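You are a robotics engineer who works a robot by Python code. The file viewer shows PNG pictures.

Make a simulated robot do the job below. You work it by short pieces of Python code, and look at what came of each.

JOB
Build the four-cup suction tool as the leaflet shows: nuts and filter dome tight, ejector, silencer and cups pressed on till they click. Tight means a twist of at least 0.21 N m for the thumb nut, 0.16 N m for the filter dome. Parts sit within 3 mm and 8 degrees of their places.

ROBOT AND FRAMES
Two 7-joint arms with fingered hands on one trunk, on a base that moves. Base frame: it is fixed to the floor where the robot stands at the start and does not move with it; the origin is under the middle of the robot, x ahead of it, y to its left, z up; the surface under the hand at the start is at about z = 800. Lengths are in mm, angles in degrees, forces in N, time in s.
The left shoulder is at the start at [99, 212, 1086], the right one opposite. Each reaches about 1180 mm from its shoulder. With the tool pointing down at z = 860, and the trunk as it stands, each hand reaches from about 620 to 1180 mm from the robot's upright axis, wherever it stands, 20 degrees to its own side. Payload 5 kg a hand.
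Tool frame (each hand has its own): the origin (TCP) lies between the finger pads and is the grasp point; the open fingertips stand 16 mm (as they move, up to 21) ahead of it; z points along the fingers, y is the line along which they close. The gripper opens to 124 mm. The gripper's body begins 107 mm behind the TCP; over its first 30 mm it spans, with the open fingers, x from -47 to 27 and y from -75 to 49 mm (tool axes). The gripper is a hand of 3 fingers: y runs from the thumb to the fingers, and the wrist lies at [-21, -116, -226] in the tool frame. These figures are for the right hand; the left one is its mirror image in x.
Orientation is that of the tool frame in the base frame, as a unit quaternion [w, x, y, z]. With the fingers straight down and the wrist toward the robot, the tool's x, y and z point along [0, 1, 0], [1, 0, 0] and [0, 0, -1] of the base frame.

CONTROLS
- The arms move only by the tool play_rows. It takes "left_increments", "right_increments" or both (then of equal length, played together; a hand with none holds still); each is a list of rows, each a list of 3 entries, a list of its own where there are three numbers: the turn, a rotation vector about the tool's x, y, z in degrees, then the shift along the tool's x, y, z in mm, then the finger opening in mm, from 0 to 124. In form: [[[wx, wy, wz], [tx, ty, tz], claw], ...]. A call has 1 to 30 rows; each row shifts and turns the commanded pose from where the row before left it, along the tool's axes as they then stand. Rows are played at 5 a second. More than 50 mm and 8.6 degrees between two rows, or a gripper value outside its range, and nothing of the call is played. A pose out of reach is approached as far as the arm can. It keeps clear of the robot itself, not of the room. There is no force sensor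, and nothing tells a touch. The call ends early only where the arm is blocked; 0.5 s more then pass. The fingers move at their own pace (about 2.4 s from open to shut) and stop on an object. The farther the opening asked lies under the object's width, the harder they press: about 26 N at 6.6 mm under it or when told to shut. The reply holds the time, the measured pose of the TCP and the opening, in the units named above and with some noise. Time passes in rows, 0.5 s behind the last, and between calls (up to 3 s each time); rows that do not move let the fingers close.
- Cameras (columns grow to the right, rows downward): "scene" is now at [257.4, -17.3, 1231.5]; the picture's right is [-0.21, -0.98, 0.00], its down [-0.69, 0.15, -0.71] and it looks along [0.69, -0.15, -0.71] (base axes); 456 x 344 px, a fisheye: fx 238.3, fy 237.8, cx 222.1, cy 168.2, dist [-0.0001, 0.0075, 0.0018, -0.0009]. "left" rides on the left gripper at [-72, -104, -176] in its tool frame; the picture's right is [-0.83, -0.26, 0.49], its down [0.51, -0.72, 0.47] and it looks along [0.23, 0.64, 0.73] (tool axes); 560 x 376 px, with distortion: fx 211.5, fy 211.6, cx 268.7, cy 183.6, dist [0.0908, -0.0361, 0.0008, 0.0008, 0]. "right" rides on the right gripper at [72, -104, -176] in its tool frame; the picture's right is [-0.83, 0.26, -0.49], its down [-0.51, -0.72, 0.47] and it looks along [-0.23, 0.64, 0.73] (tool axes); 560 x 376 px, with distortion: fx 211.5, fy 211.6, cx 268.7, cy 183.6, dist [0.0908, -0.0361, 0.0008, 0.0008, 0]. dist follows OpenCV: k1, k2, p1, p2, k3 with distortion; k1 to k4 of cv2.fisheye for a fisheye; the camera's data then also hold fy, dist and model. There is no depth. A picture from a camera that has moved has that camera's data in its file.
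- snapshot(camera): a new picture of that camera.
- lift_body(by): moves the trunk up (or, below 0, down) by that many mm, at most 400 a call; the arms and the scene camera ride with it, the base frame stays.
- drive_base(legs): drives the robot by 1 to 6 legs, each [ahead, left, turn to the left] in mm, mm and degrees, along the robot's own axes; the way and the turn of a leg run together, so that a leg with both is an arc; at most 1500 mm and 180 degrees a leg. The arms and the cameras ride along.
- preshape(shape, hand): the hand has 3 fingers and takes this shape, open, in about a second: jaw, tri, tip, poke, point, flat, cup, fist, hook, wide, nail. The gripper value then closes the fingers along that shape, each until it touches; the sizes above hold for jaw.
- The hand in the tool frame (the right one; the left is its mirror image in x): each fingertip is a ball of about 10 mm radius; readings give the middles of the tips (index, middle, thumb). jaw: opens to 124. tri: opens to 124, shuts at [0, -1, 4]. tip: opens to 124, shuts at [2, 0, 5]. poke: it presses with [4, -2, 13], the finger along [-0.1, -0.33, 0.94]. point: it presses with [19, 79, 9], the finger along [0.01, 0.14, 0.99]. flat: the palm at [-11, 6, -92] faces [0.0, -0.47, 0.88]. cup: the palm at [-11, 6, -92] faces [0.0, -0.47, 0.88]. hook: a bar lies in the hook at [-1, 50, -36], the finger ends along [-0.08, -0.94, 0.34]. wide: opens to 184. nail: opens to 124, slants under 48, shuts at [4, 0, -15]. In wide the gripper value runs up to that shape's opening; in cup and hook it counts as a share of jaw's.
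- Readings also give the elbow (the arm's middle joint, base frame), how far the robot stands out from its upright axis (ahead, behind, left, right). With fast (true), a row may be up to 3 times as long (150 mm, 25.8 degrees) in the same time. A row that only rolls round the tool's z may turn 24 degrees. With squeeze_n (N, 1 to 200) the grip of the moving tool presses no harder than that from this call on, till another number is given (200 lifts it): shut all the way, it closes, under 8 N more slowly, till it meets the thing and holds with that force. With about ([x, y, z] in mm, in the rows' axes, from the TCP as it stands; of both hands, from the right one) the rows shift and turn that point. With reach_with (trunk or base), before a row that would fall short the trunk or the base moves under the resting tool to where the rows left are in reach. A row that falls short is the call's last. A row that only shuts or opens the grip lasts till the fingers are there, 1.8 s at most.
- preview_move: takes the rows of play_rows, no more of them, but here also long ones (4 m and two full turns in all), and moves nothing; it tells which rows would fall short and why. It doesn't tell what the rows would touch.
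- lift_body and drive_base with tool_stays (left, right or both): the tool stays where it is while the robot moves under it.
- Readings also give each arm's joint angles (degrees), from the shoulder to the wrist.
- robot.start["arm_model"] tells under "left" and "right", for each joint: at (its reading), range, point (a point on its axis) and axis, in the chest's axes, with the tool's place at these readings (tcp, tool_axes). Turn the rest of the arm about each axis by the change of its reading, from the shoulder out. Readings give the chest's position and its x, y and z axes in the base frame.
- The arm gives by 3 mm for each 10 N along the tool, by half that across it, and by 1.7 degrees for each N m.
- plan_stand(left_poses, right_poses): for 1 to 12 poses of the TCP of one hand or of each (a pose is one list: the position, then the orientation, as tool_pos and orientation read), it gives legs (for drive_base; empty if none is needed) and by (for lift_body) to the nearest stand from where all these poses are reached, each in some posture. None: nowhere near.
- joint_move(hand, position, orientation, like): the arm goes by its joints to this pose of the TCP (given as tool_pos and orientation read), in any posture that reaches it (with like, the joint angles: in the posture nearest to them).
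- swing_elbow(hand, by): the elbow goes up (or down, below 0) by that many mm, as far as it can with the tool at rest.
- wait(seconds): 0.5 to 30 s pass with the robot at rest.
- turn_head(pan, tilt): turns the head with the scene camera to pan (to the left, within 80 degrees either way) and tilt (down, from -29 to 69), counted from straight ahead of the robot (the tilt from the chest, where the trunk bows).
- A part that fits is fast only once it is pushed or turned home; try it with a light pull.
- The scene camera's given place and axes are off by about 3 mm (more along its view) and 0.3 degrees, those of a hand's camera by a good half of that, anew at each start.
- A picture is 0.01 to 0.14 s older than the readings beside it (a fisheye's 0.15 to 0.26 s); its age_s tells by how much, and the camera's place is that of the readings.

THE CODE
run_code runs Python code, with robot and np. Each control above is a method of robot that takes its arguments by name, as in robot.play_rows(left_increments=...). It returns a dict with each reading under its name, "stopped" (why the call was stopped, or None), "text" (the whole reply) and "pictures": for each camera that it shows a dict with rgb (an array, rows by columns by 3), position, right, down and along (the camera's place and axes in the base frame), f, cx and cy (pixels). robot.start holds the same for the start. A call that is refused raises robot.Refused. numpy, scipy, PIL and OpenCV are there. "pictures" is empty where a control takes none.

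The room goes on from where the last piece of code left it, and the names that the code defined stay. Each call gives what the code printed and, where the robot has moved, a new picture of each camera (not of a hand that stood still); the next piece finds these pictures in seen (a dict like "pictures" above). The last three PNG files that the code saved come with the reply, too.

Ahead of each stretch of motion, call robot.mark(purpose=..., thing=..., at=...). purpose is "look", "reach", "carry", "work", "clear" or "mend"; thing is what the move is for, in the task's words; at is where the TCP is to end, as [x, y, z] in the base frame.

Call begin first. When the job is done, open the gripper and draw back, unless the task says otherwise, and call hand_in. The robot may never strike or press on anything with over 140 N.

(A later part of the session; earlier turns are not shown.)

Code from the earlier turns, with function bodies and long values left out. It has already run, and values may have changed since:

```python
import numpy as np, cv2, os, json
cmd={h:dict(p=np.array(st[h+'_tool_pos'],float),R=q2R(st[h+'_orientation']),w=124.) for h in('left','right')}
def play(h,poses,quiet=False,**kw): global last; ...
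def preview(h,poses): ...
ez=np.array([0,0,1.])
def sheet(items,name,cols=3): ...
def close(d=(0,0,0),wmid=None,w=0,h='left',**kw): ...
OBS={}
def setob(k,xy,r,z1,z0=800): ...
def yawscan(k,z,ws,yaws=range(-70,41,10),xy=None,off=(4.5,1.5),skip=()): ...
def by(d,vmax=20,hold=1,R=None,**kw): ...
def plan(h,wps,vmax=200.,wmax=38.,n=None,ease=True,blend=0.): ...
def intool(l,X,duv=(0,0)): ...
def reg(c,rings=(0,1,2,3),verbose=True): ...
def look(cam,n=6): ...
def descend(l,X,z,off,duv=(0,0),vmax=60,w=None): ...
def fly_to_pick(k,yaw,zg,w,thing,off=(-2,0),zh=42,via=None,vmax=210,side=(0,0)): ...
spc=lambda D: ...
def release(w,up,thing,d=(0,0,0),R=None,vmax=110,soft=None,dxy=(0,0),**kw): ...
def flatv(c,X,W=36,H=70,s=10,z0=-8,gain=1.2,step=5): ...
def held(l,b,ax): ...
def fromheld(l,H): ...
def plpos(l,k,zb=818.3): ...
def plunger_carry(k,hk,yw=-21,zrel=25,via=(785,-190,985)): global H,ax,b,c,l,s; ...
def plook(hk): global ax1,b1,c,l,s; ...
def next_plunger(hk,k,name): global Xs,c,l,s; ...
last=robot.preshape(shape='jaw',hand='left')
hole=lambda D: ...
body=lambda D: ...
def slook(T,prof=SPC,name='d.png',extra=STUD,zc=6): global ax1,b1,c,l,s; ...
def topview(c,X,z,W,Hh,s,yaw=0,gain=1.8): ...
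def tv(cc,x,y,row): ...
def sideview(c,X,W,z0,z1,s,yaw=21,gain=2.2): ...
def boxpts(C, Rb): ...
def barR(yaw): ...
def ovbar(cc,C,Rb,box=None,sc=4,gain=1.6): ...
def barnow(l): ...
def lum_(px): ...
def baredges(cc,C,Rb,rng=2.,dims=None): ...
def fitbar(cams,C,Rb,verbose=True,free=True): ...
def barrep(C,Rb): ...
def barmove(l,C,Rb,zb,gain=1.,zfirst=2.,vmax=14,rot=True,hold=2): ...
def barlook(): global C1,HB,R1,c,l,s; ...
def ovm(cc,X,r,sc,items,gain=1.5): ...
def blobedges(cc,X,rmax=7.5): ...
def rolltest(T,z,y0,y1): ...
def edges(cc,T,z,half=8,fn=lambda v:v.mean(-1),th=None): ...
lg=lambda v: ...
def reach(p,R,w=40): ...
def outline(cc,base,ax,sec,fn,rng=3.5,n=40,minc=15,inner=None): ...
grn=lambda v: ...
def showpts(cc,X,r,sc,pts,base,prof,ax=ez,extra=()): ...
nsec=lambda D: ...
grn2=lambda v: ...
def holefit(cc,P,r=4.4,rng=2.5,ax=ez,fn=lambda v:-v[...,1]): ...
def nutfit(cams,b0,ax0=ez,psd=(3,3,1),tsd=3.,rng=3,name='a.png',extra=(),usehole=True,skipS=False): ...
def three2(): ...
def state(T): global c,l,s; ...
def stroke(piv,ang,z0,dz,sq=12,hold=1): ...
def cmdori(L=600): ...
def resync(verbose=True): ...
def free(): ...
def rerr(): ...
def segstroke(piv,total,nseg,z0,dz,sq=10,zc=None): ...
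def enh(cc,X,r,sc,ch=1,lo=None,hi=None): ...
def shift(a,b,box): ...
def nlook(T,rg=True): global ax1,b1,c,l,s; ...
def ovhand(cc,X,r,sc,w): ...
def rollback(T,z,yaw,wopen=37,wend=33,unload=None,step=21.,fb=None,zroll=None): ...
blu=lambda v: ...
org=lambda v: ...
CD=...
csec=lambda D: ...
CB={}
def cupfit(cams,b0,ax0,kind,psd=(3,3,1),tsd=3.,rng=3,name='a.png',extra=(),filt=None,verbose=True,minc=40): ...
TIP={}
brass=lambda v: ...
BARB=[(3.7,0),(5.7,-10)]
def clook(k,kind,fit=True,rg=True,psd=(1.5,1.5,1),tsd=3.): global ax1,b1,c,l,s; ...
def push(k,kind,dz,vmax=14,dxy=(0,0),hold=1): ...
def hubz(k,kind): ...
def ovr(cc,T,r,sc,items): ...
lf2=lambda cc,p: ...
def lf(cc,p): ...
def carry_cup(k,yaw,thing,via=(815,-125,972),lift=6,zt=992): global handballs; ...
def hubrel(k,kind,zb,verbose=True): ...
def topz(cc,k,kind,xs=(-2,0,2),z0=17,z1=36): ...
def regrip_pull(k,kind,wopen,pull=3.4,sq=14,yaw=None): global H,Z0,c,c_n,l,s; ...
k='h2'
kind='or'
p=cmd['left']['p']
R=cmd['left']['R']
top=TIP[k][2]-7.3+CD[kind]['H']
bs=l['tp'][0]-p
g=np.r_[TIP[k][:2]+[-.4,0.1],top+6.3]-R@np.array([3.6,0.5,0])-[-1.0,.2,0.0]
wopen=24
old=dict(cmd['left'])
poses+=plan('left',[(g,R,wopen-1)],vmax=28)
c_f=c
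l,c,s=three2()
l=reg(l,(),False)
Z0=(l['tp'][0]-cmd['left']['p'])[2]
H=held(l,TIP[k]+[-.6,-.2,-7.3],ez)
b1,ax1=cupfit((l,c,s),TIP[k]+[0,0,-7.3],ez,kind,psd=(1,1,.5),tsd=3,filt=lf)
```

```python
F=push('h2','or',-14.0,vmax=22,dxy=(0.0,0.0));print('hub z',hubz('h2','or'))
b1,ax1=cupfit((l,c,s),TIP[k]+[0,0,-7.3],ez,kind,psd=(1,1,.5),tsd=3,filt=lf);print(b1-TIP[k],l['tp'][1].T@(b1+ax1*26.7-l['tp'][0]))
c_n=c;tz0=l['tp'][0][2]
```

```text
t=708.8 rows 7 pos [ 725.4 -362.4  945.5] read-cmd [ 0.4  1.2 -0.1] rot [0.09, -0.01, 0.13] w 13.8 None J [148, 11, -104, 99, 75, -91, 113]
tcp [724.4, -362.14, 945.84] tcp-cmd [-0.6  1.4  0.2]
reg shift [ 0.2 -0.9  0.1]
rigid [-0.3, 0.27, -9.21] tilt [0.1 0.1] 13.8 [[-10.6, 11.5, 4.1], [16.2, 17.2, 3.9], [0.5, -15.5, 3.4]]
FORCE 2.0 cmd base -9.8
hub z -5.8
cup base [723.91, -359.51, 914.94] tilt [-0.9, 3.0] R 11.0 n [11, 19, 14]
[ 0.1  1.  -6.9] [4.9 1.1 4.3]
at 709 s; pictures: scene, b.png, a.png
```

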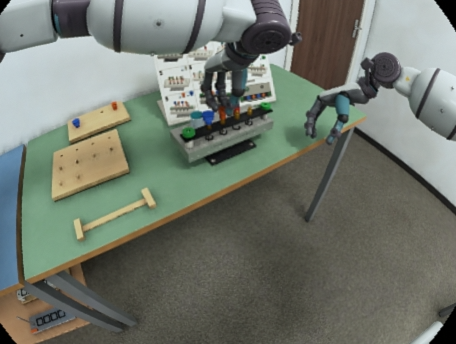

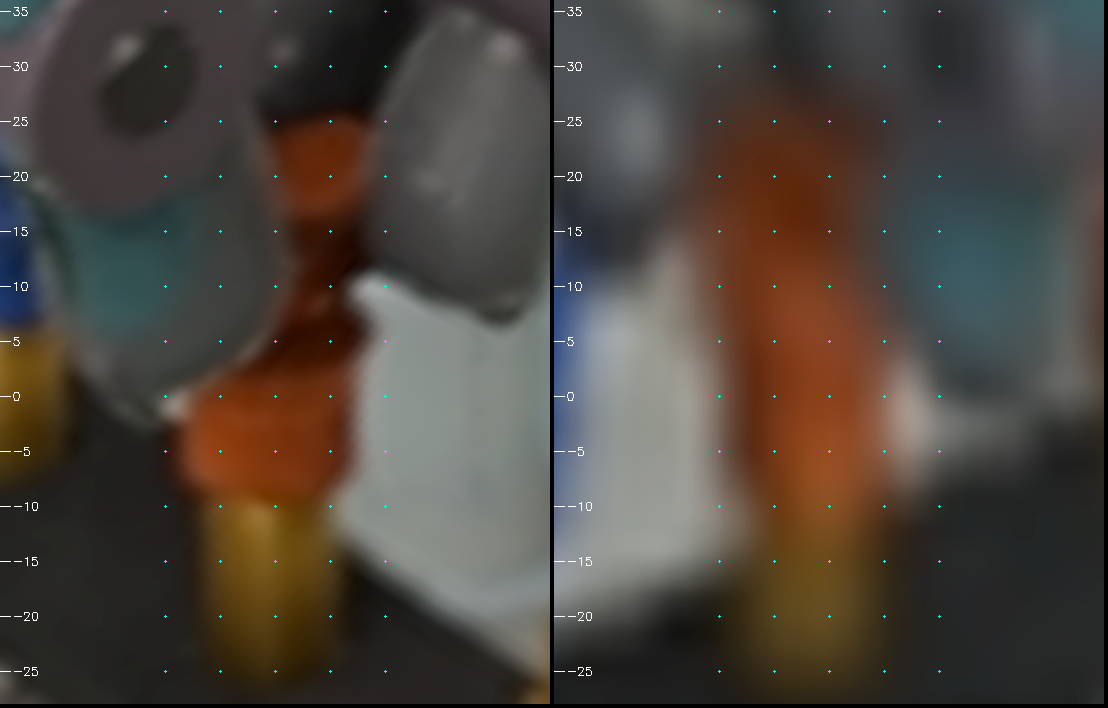

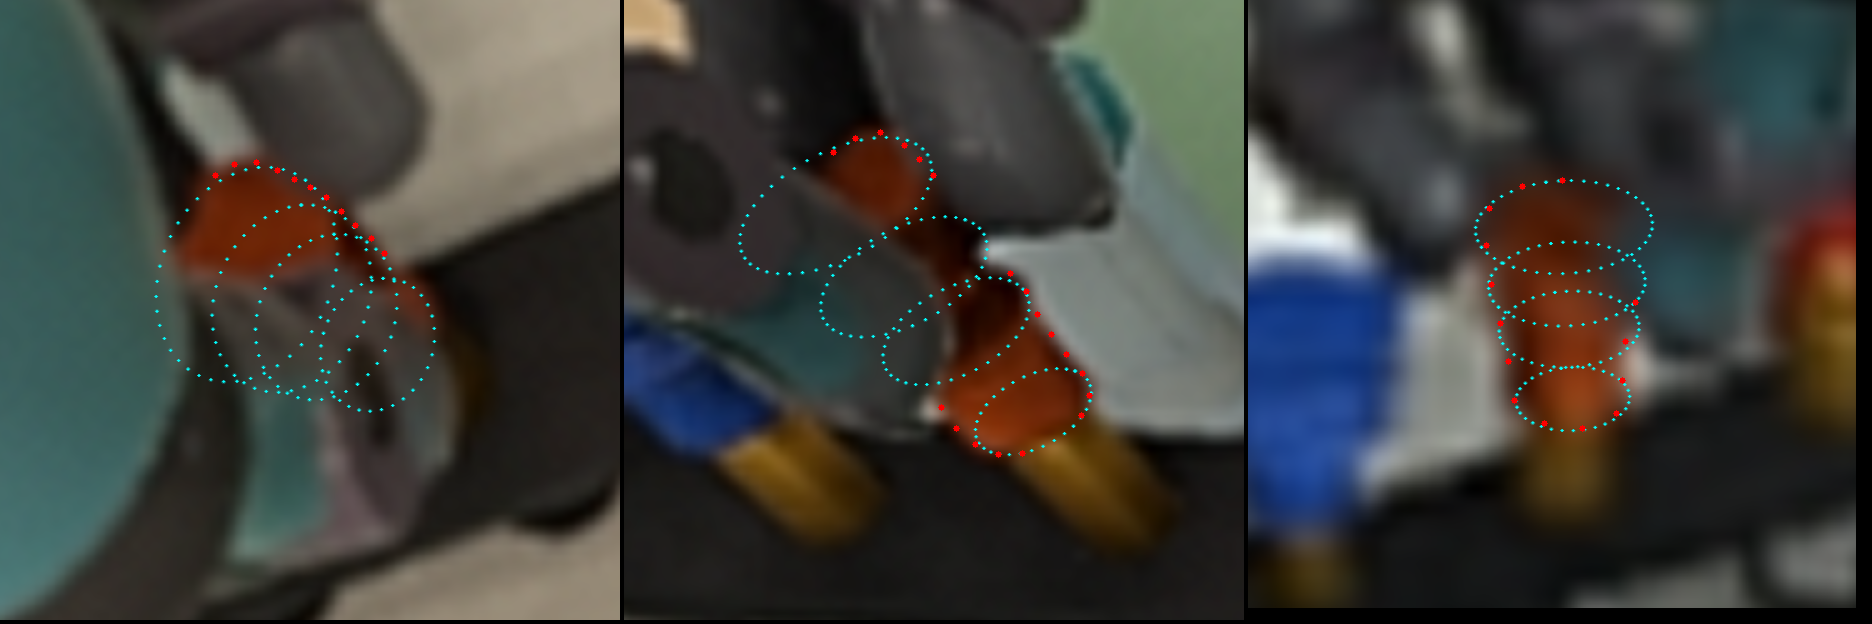

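```python
by((0,-0.5,2.2),vmax=6,hold=1,squeeze_n=4)
clook(k,kind,fit=False);print('hand rose',l['tp'][0][2]-tz0,'hub z',hubz(k,kind),'tcp-cmd',l['tp'][0]-cmd['left']['p'])
sheet([flatv(cc,TIP[k],W=36,H=56,s=12,z0=-28,gain=1.6) for cc in(c_f,c_n,c)],'a.png',3)
```

```text
t=710.3 rows 5 pos [ 725.  -364.   947.1] read-cmd [ 0.   0.1 -0.7] rot [0.09, -0.01, 0.13] w 13.8 None J [148, 11, -104, 99, 75, -91, 113]
tcp [723.95, -363.48, 947.42] tcp-cmd [-1.   0.6 -0.4]
reg shift [ 0.6  0.2 -0.2]
rigid [-0.36, 0.01, -7.93] tilt [0.1 0.1] 13.8 [[-9.3, 13.5, 4.8], [16.0, 17.7, 5.7], [-0.4, -17.4, 2.7]]
hand rose 1.279159728812715 hub z -5.93 tcp-cmd [-0.4  0.8 -0.6]
at 710 s; pictures: scene, b.png, a.png
```

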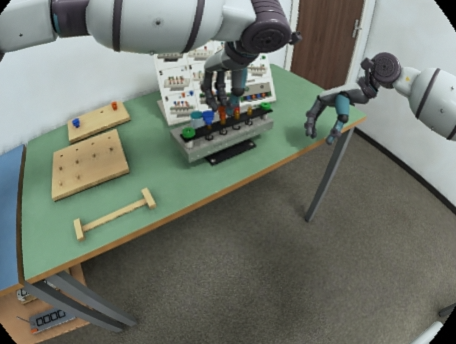

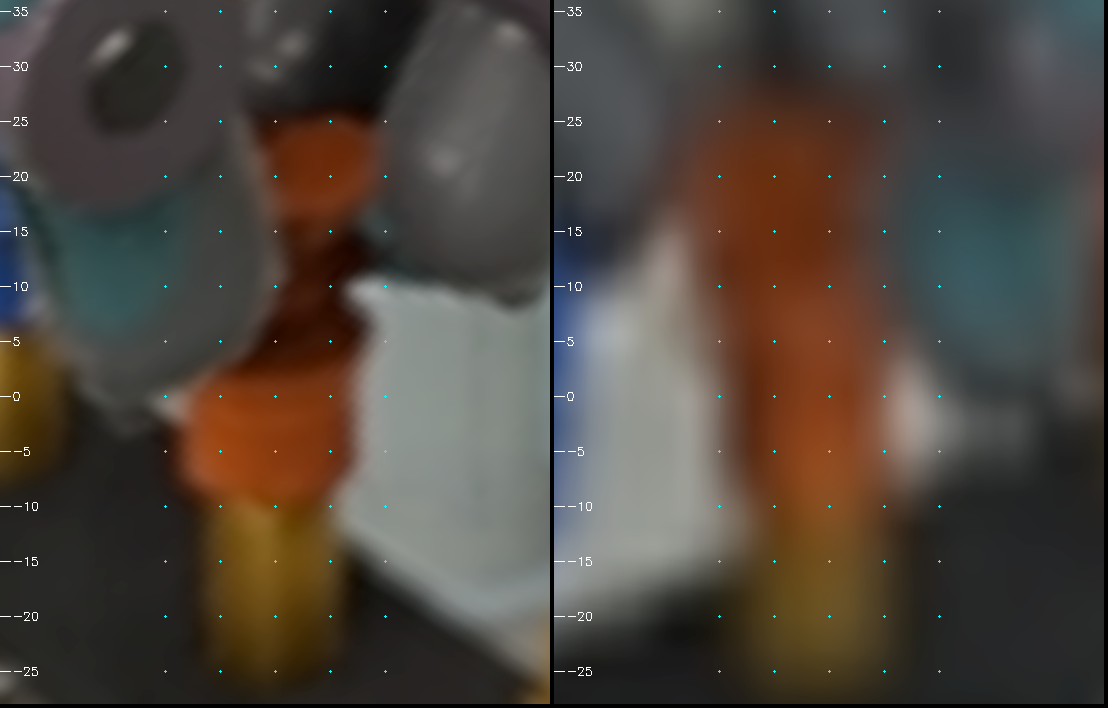

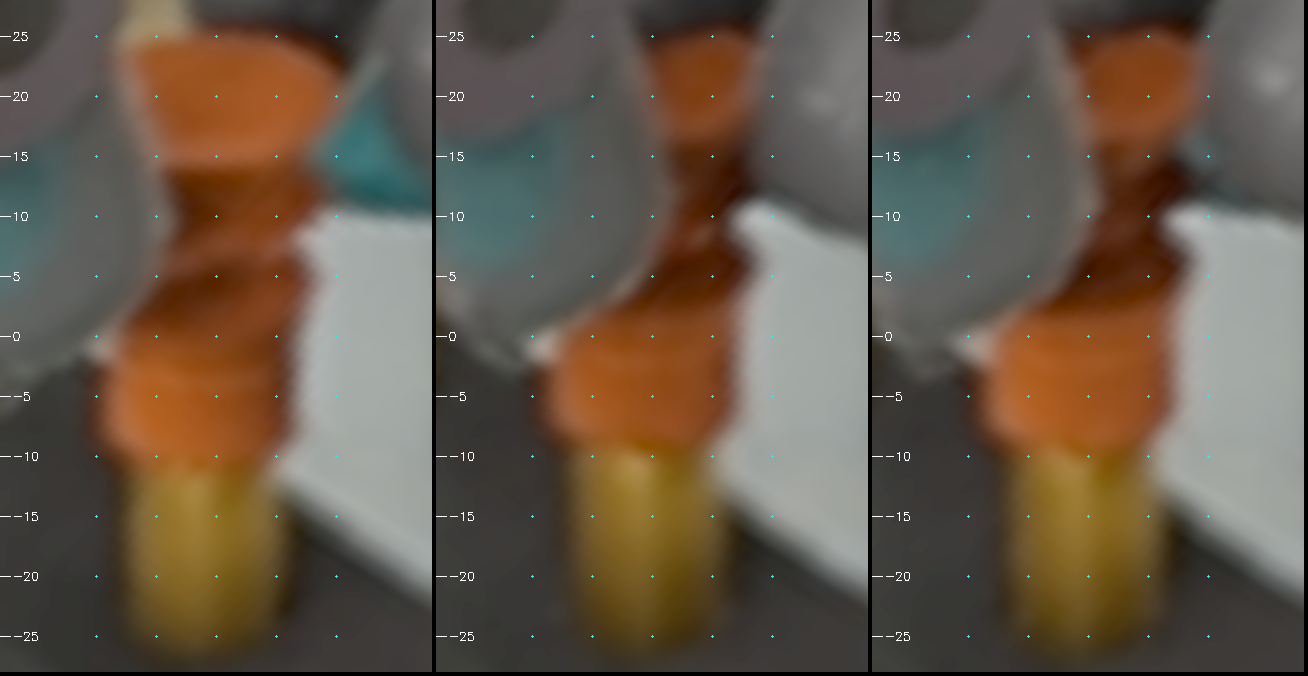

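```python
by((0,0,1.6),vmax=5,hold=1)
clook(k,kind,fit=False);print('hand rose',l['tp'][0][2]-tz0,'hub z',hubz(k,kind),'tcp-cmd',l['tp'][0]-cmd['left']['p'])
sheet([flatv(cc,TIP[k],W=36,H=56,s=12,z0=-28,gain=1.6) for cc in(c_f,c_n,c)],'a.png',3)
```

```text
t=711.4 rows 5 pos [ 726.1 -364.   948.8] read-cmd [ 1.1  0.1 -0.6] rot [0.19, -0.07, -0.03] w 14.1 None J [148, 10, -104, 99, 75, -91, 112]
tcp [725.59, -363.97, 948.04] tcp-cmd [ 0.6  0.1 -1.4]
reg shift [ 0.1 -0.2 -0.3]
rigid [0.86, -0.77, -7.41] tilt [0. 0.] 14.1 [[-9.3, 13.5, 4.8], [16.0, 17.7, 5.7], [0.2, -18.9, 3.0]]
hand rose 1.800708961793589 hub z -6.07 tcp-cmd [ 0.8 -0.  -1.7]
at 711 s; pictures: scene, b.png, a.png
```

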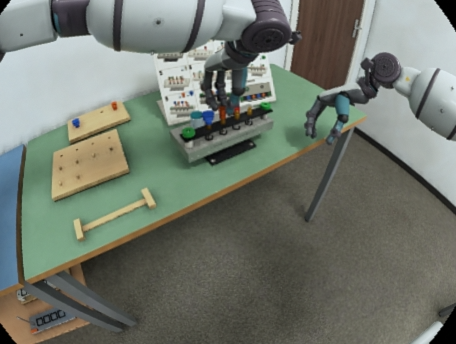

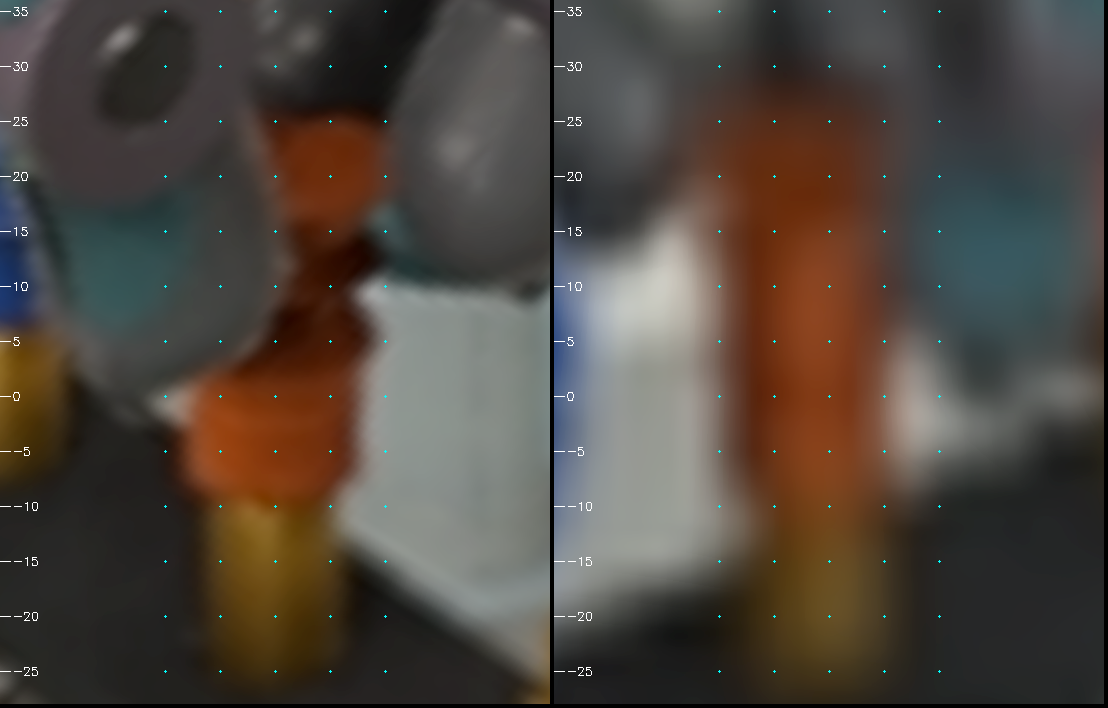

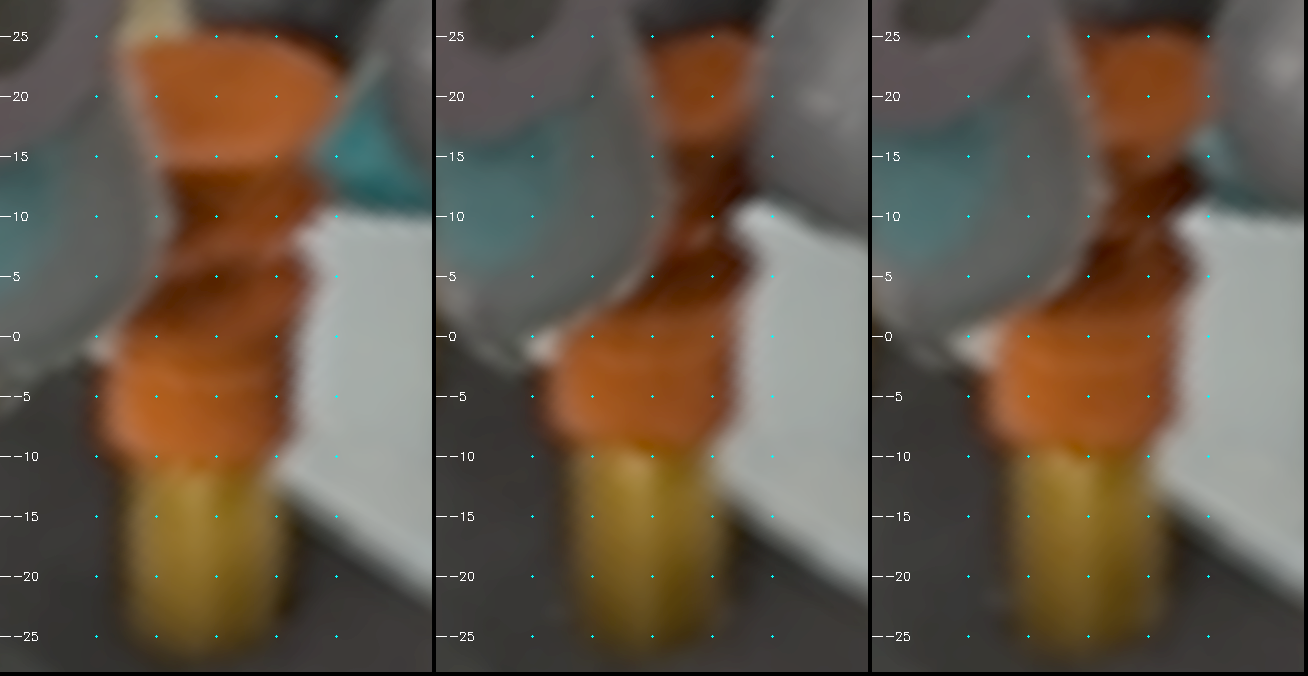

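```python
yawscan('blL',843.5,(38,20),yaws=range(-60,11,5),off=(3.6,0))
yawscan('orR',849,(31,14),yaws=range(-45,21,5),off=(3.6,0))
setob('c2',TIP['h2'],11.5,941.5);del OBS['h2t']
yawscan('h3',940,(19,32),yaws=range(0,56,5),xy=TIP['h3'],off=(3.6,0),skip=('h3t',))
print(OBS['c1'],OBS['pg_sil'])
```

```text
blL [(-60, 22.2, 'pg_sil'), (-55, 20.2, 'pg_sil'), (-50, 18.3, 'pg_sil'), (-45, 16.4, 'pg_sil'), (-40, 14.5, 'pg_sil'), (-35, 12.7, 'pg_sil'), (-30, 11.0, 'pg_sil'), (-25, 9.4, 'pg_sil'), (-20, 7.8, 'pg_sil'), (-15, 5.5, 'pg_sil'), (-10, 3.3, 'pg_sil'), (-5, 1.5, 'pg_sil'), (0, 0.2, 'pg_sil'), (5, -0.6, 'pg_sil'), (10, -0.8, 'pg_sil')]
orR [(-45, 51.5, 'wall'), (-40, 47.6, 'wall'), (-35, 43.9, 'wall'), (-30, 40.6, 'wall'), (-25, 37.6, 'wall'), (-20, 35.0, 'wall'), (-15, 32.7, 'wall'), (-10, 30.9, 'wall'), (-5, 29.4, 'wall'), (0, 28.4, 'wall'), (5, 27.8, 'wall'), (10, 27.7, 'wall'), (15, 28.0, 'wall'), (20, 28.7, 'wall')]
h3 [(0, 17.4, 'h4t'), (5, 19.0, 'h4t'), (10, 18.5, 'c2'), (15, 16.5, 'c2'), (20, 14.6, 'c2'), (25, 12.6, 'c2'), (30, 10.6, 'c2'), (35, 8.7, 'c2'), (40, 6.8, 'c2'), (45, 5.0, 'c2'), (50, 3.1, 'c2'), (55, 1.0, 'c2')]
(array([ 708.9, -321.2]), 15, 800, 941) (array([993. , 143.1]), 4, 800, np.float64(830.8049705769558))
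at 711 s; pictures: none, as the robot has not moved
```

```python
release(28,30,'orange cup',d=(0,0,-2.2),soft=[18])
c=reg(look('right',12),(),False);print('hub z after release',hubz('h2','or'))
sheet([flatv(c,TIP['h2'],W=70,H=64,s=10,z0=-28,gain=1.4)],'b.png',1)
fly_to_pick('blL',-30,843.5,44,'blue cup',off=(3.6,0),zh=44,via=(820,-115,985))
l=look('left');s=reg(look('scene',12),(),False)
Cb,_=cupfit((l,s),np.r_[CB['blL'][:2],818.],ez,'bl',psd=(3,3,.5),tsd=.3);print(intool(l,Cb+[0,0,26]))
```

```text
released t 713.8 [ 725.5 -363.3  976.8] 28.2 None
hub z after release -6.79
path clearance (23.4, 'c2', [729.0, -355.0, 978.0])
t=717.6 rows 18 pos [958.1 117.5 887.9] read-cmd [ 0.2 -0.8  0.7] rot [-0.2, -0.11, 0.0] w 43.3 None J [132, 46, -97, 64, 105, -53, -16]
cup base [959.18, 121.94, 818.01] tilt [0.1, 0.0] R 14.7 n [31, 18]
[ 3.2 -1.3 43.4]
at 718 s; pictures: scene, left, b.png, a.png
```

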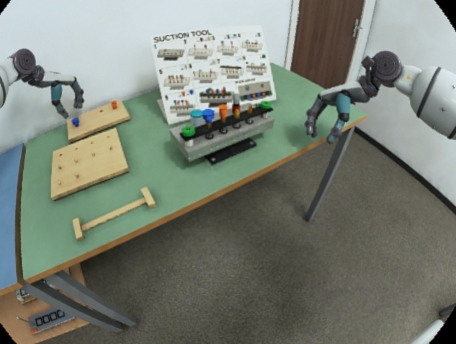

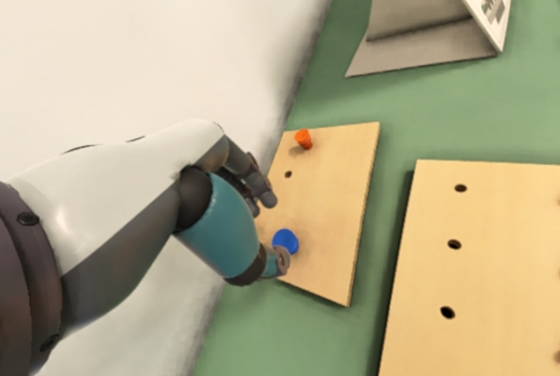

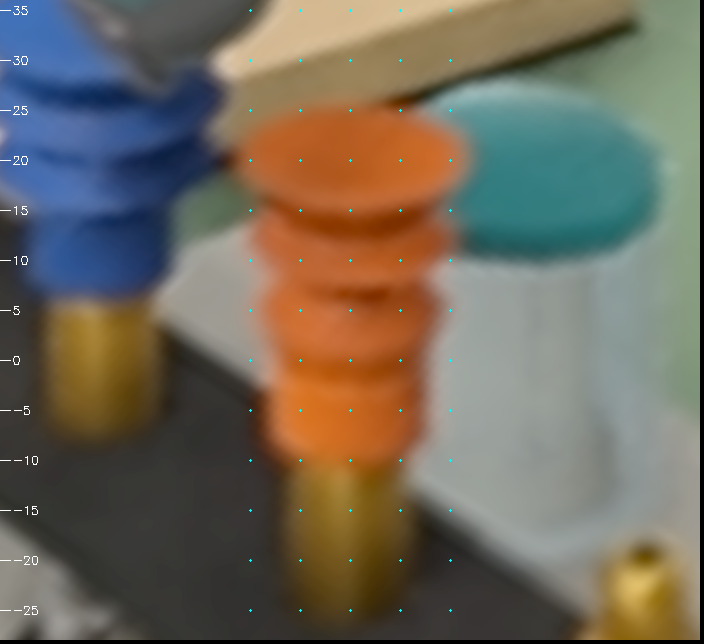

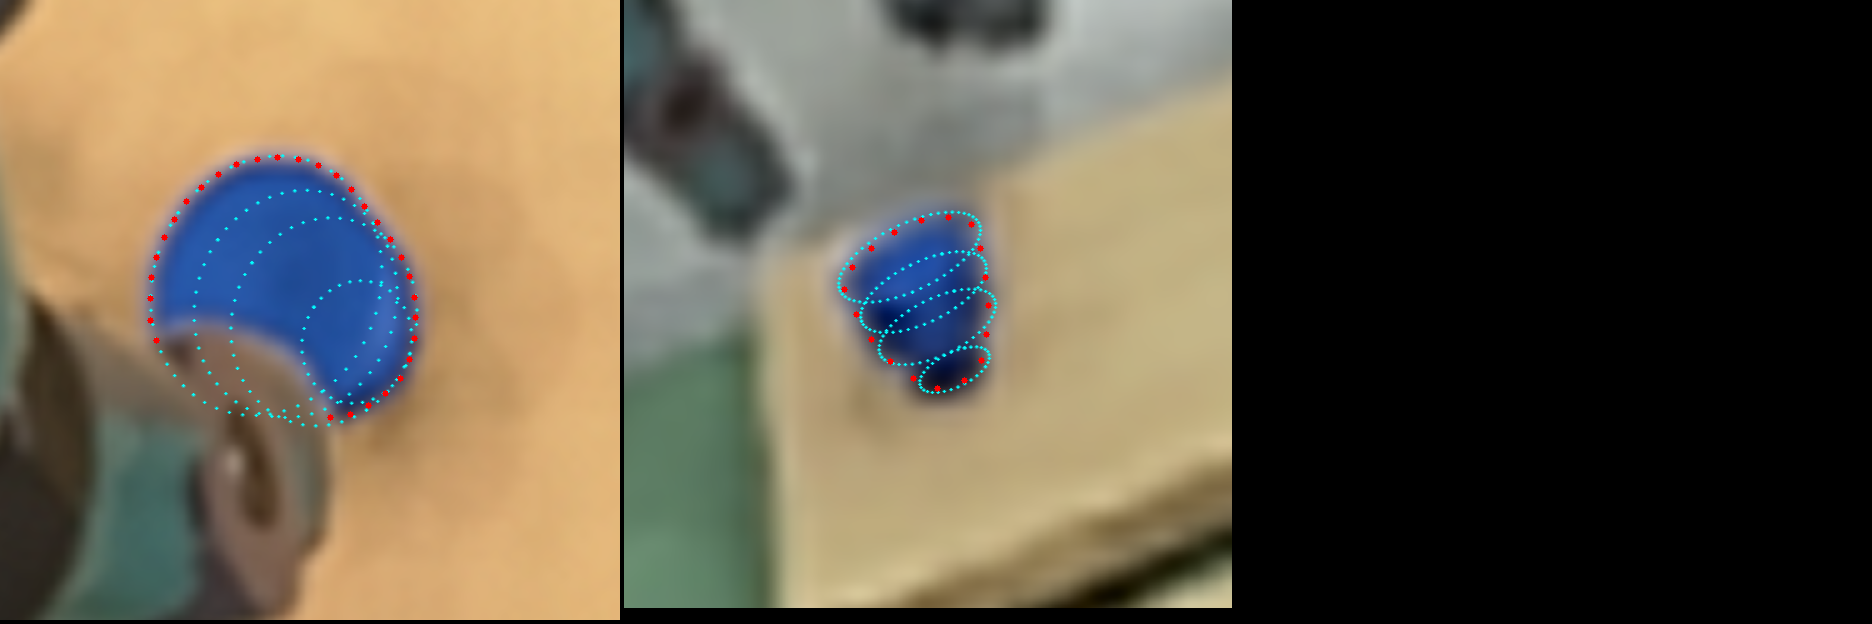

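```python
descend(l,Cb+[0,0,26],844.2,(3.7,0.4),w=38)
l=look('left');s=reg(look('scene',12),(),False)
Cb2,_=cupfit((l,s),Cb,ez,'bl',psd=(2,2,.4),tsd=.3,filt=lf);print(intool(l,Cb2+[0,0,26]),intool(l,Cb+[0,0,26]),last['left_fingertips'])
```

```text
part in tool [ 3.2 -1.3 43.4] shift [-1.7  0.4  0. ] -43.3
t=719.1 rows 7 pos [955.4 119.7 844. ] read-cmd [-0.8  1.   0.1] rot [-0.14, -0.21, 0.0] w 37.5 None J [129, 46, -97, 65, 103, -50, -16]
cup base [959.52, 122.34, 817.91] tilt [0.0, 0.0] R 14.6 n [14, 18]
[ 3.5  3.  -0.3] [ 2.9  2.9 -0.4] [[-7.8, 29.0, 4.8], [16.5, 28.5, 5.0], [0.1, -30.2, 3.8]]
at 719 s; pictures: scene, left, a.png
```

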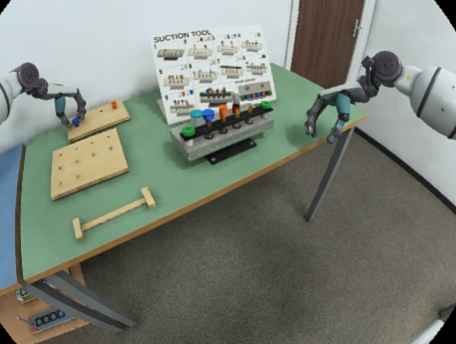

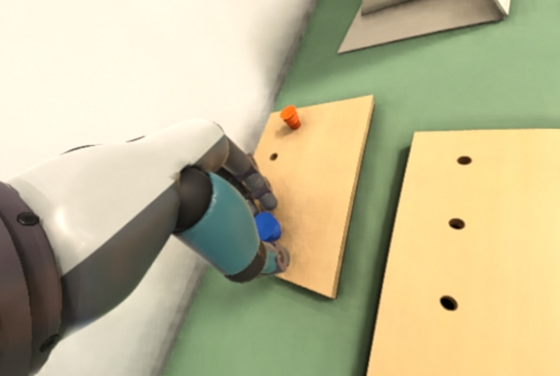

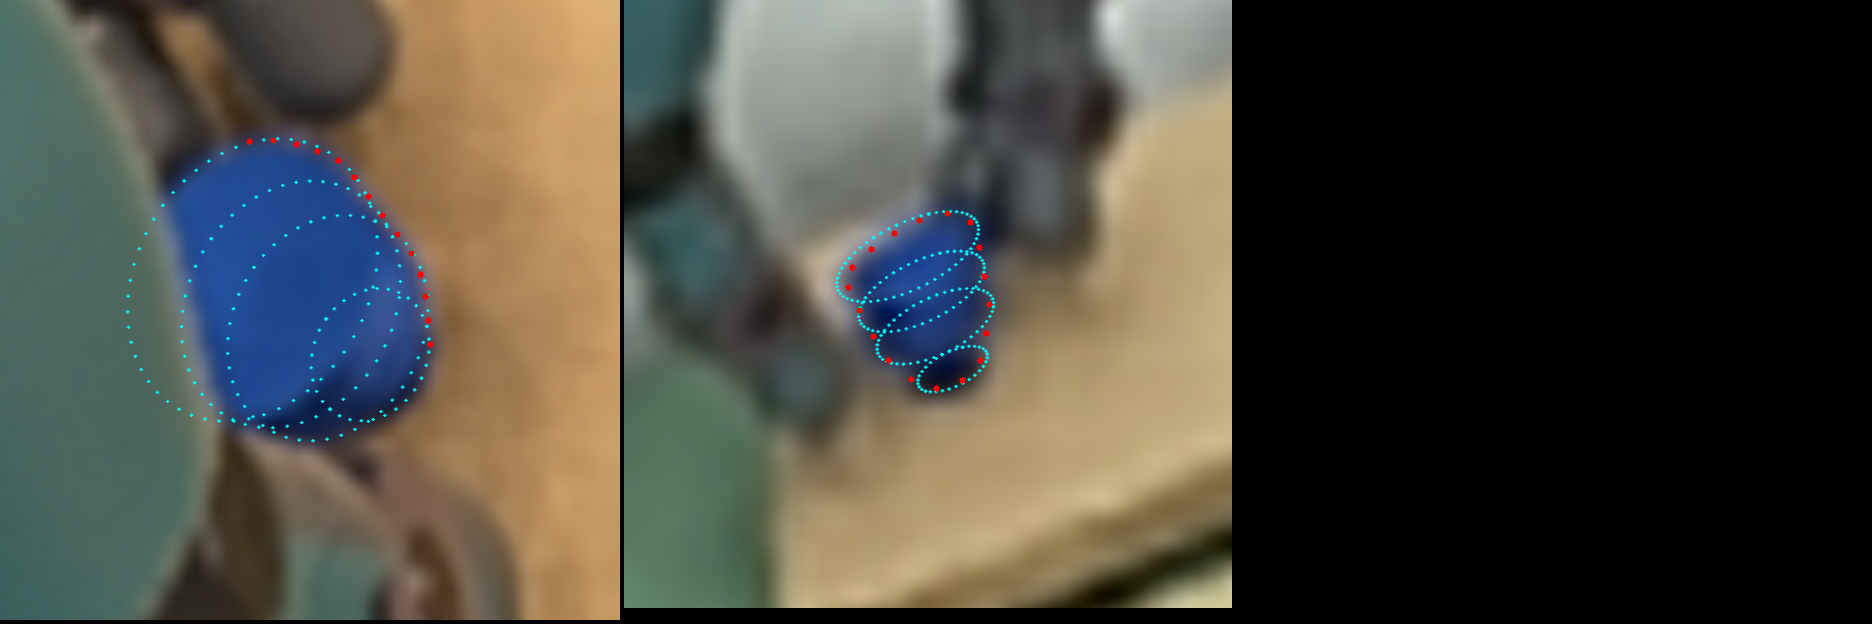

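```python
d=cmd['left']['R']@np.array([-0.3,1.9,0]);close(d+[0,0,0.3],wmid=31,squeeze_n=7)
l=look('left');s=reg(look('scene',12),(),False)
Cb3,ax3=cupfit((l,s),Cb2,ez,'bl',psd=(2,2,.6),tsd=2,filt=lf);print(held(l,Cb3,ax3))
```

```text
t=720.6 closed pos [956.4 117.8 843.1] bias [-1.3  0.3 -1.1] w 19.3 tips [[-8.4, 16.2, 4.6], [16.0, 20.8, 4.7], [0.0, -23.8, 4.1]] None
cup base [959.02, 122.63, 817.74] tilt [0.1, 0.3] R 14.5 n [13, 17]
(array([ 5.2, -0.2, 25.3]), array([ 0.,  0., -1.]))
at 721 s; pictures: scene, left, a.png
```

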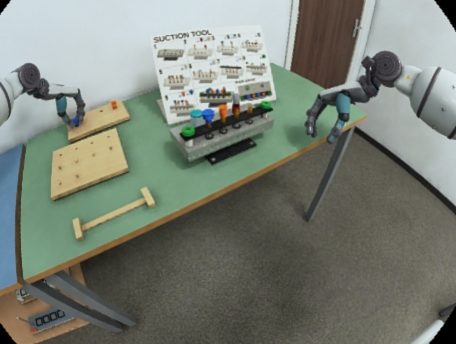

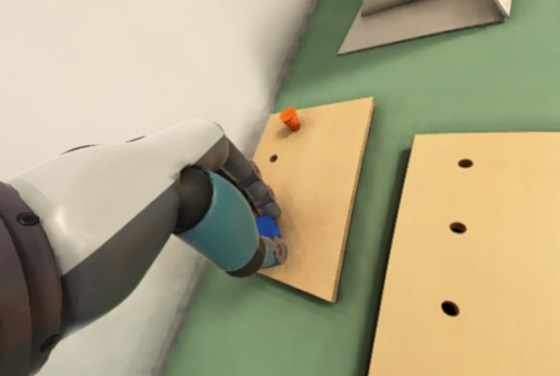

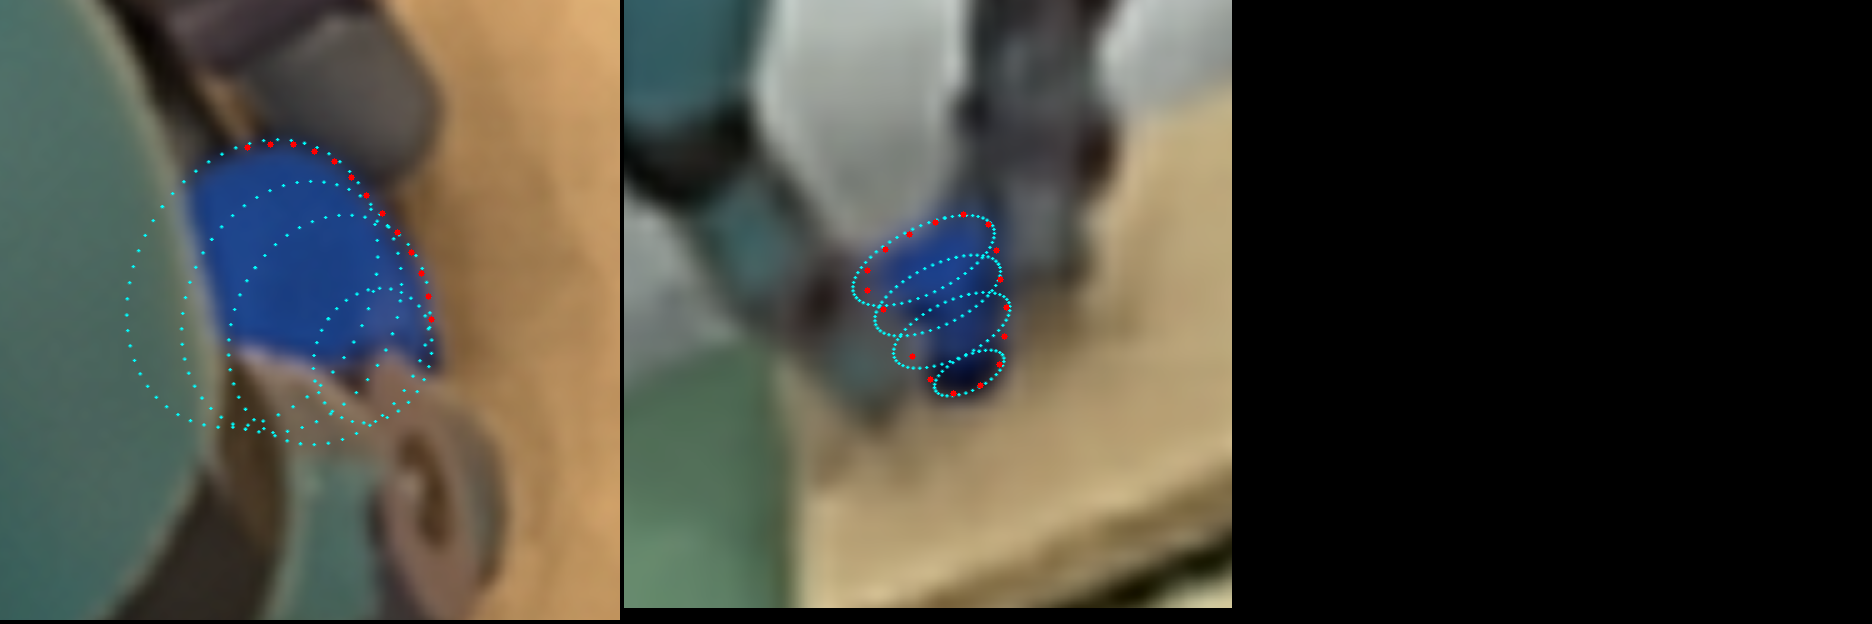

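```python
del OBS['blL']
H=held(l,Cb3,ax3)
robot.mark(purpose='carry',thing='blue cup',at=[740,-403,940])
by((0,0,24),vmax=60,hold=0,squeeze_n=22)
l=look('left');s=reg(look('scene',12),(),False)
b1,ax1=fromheld(l,H);b1,ax1=cupfit((l,s),b1,ax1,'bl',psd=(2,2,1),tsd=3,filt=lf);print(held(l,b1,ax1),np.degrees(held(l,b1,ax1)[1]),last['left_width'],last['left_fingertips'])
```

```text
t=721.9 rows 4 pos [957.7 118.3 869.1] read-cmd [0.  0.8 0.9] rot [-0.14, -0.21, 0.0] w 18.6 None J [131, 46, -97, 64, 104, -52, -16]
cup base [960.11, 122.95, 843.2] tilt [2.2, 2.4] R 14.8 n [12, 13]
(array([ 5.1,  0.1, 25.9]), array([ 0.1,  0. , -1. ])) [  3.2   1.  -57.2] 18.6 [[-8.2, 14.1, 4.1], [16.3, 19.5, 4.8], [-0.9, -19.4, 2.0]]
at 722 s; pictures: scene, left, a.png
```

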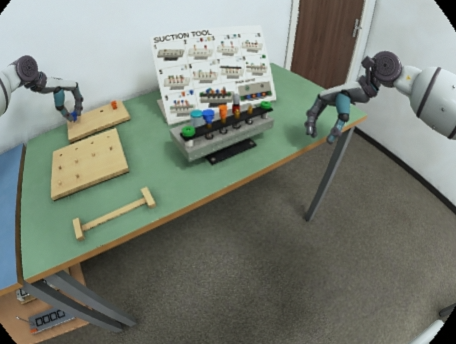

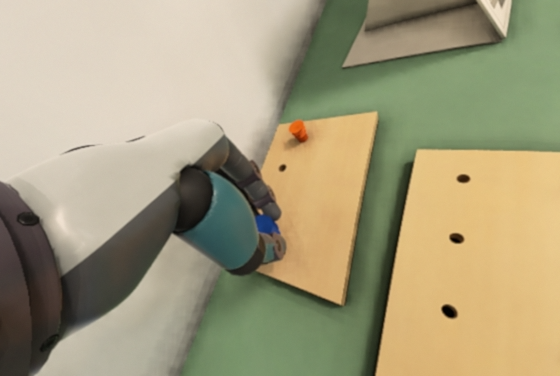

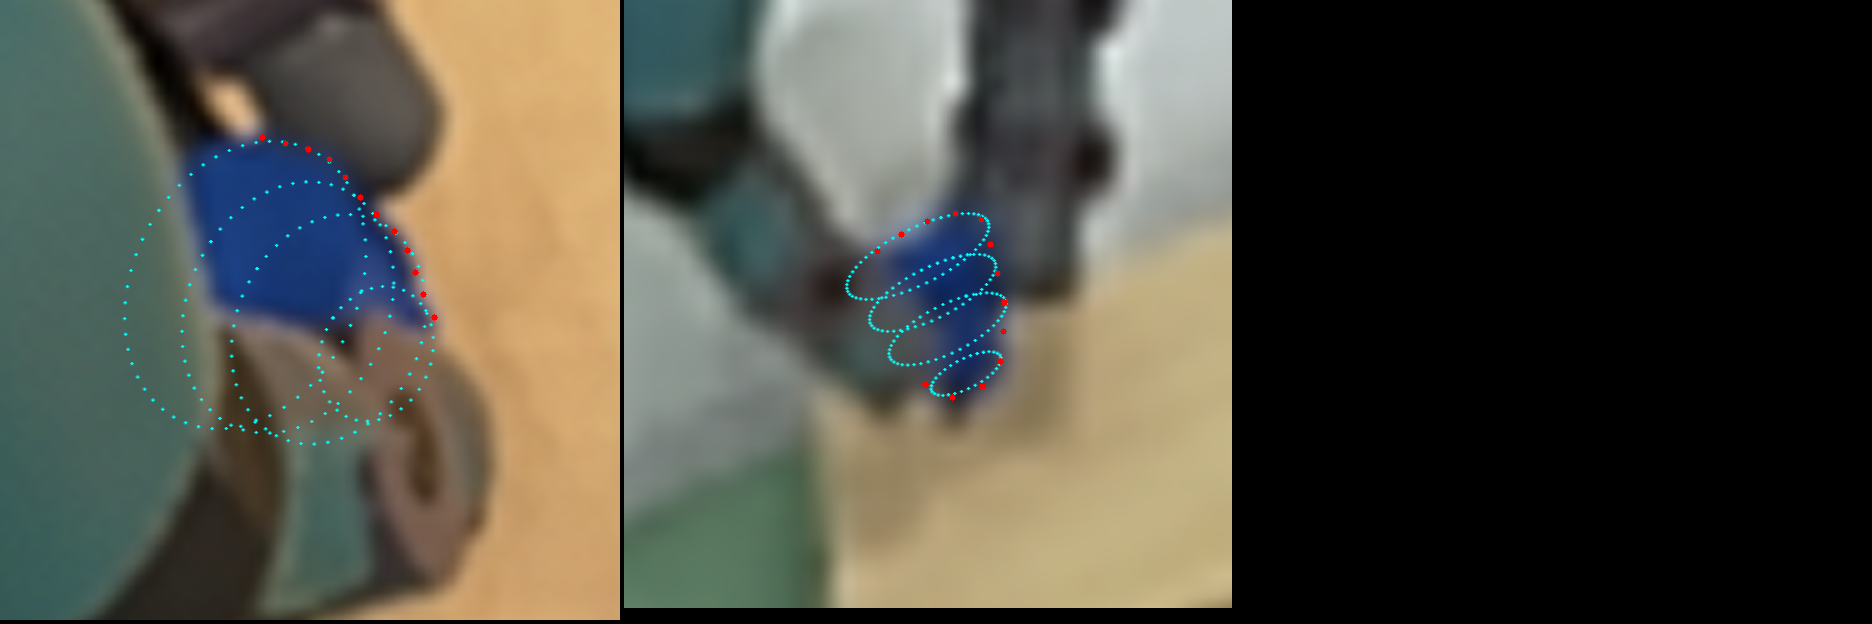

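```python
H=held(l,b1,ax1)
carry_cup('h3',26,'blue cup',via=(815,-125,976),zt=996)
k='h3';kind='bl'
clook(k,kind);hubrel(k,kind,(b1-TIP[k])[2])
```

```text
path clearance (14.6, 'c2', [741.0, -404.0, 954.0])
t=726.2 rows 21 pos [ 741.  -403.2  954.2] read-cmd [-0.2  0.9  0. ] rot [0.26, -0.02, -0.33] w 18.7 None J [148, 6, -104, 92, 77, -90, 110]
tcp [740.38, -403.1, 953.85] tcp-cmd [-0.8  1.  -0.4]
reg shift [ 1.2 -0.5 -0.8]
rigid [0.76, 0.96, 5.4] tilt [-0.5  3. ] 18.7 [[-8.6, 13.1, 3.6], [15.0, 20.9, 4.6], [-1.9, -19.5, 3.1]]
cup base [739.15, -399.19, 928.53] tilt [-2.3, 2.6] R 15.0 n [10, 10, 11]
fit [0.36, 0.67, 6.71] [ 5.  -0.3 24.6]
[('right', 0.7, 9.5, -0.48, 11.7), ('scene', -3.61, 10.0, -0.18, 12.3)] hub rel [2.4, 2.96]
at 726 s; pictures: scene, left, a.png, b.png
```

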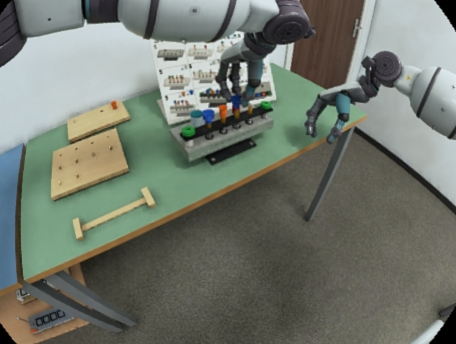

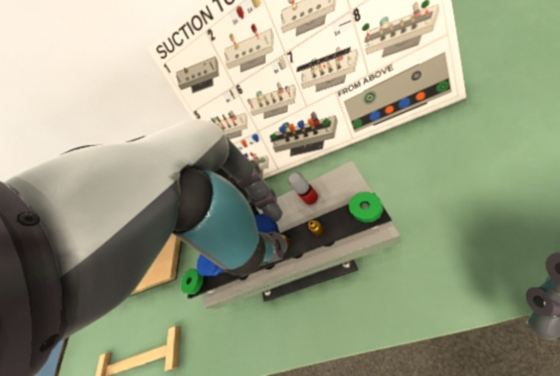

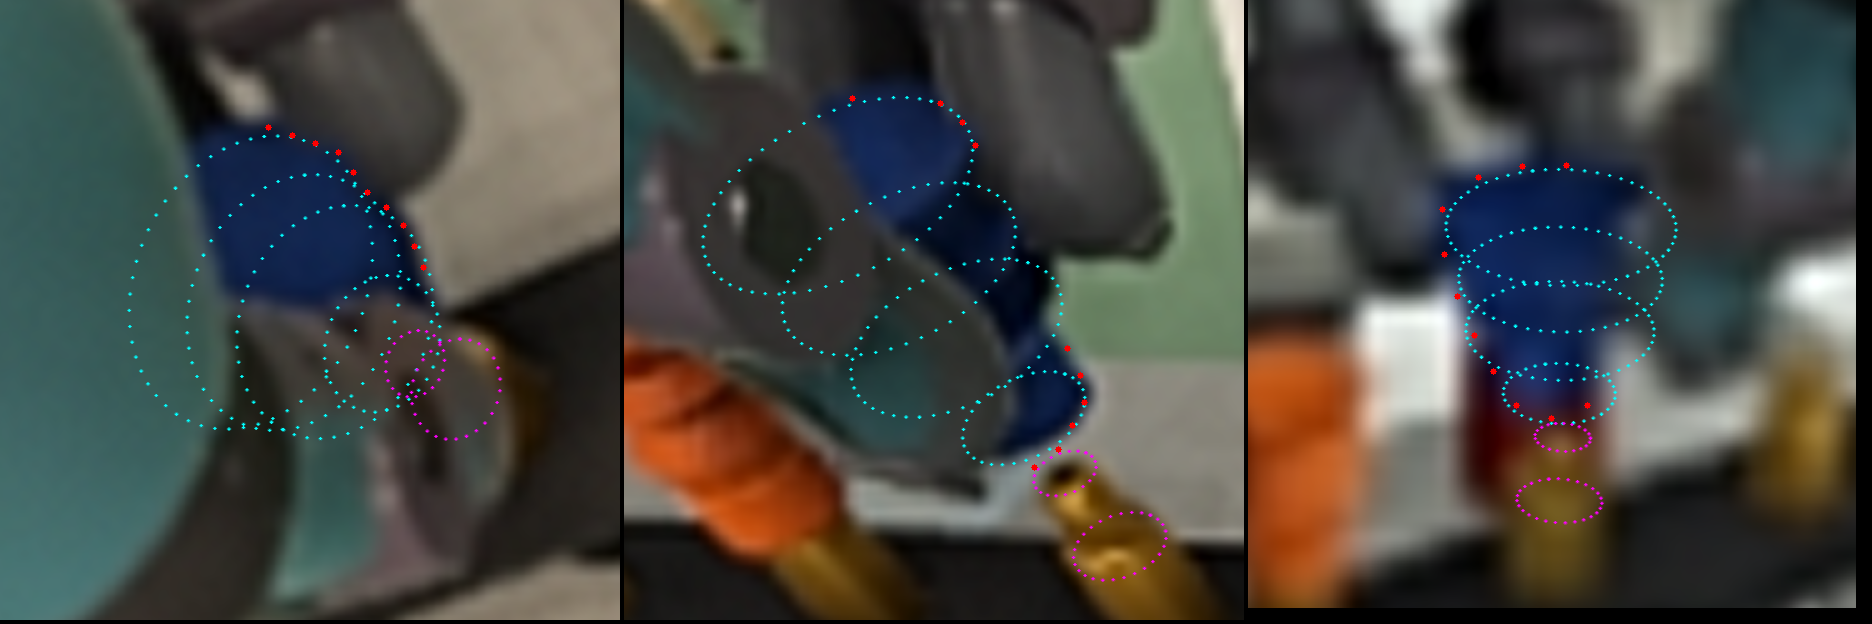

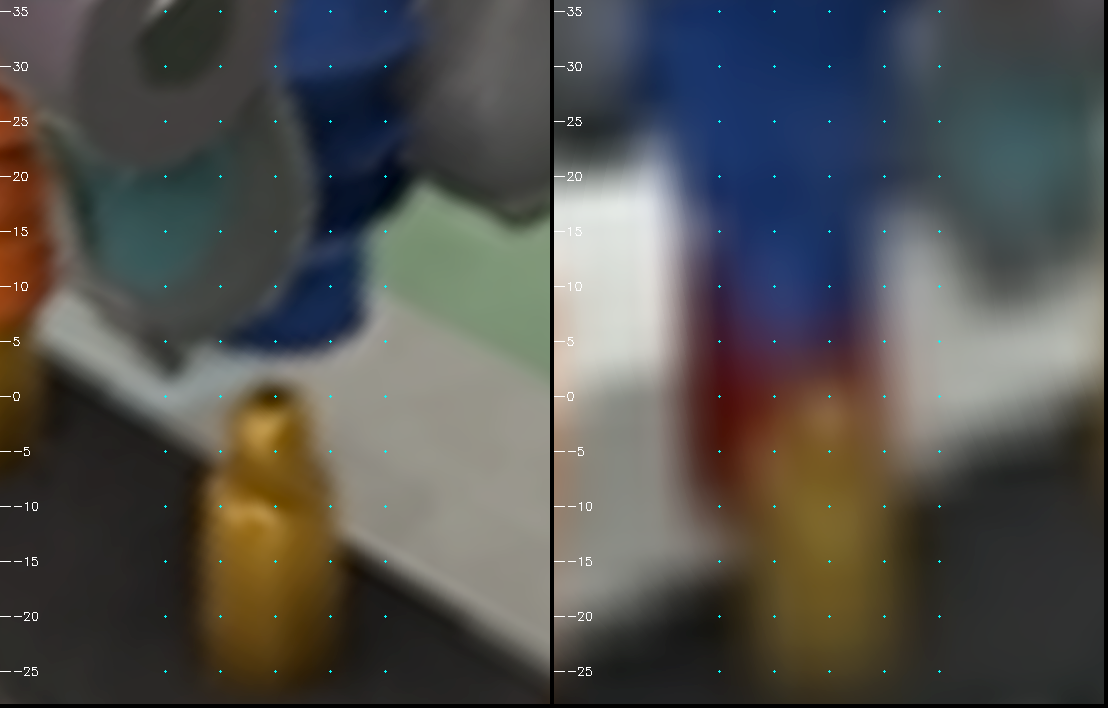

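```python
b2,ax2=cupfit((l,c,s),b1+[0.5,0.5,0.8],ax1,kind,psd=(1.5,1.5,1.5),tsd=3,rng=4,filt=lf,extra=[(TIP[k],BARB)],minc=30);print(b2-TIP[k],held(l,b2,ax2))
sheet([flatv(cc,TIP[k],W=50,H=56,s=12,z0=-12,gain=2.2) for cc in(c,s)],'b.png',2)
for cc in(c,s):
    d=TIP[k]-cc['position'];e=np.cross(d,ez);e/=np.linalg.norm(e);print(cc['cam'],np.round(e,3).tolist())
```

```text
cup base [739.2, -399.44, 929.06] tilt [-4.1, 2.5] R 15.4 n [10, 16, 13]
[0.4 0.4 7.2] (array([ 4.7, -0.4, 24. ]), array([ 0.1, -0. , -1. ]))
right [0.913, -0.409, 0.0]
scene [-0.279, -0.96, 0.0]
at 726 s; pictures: a.png, b.png
```

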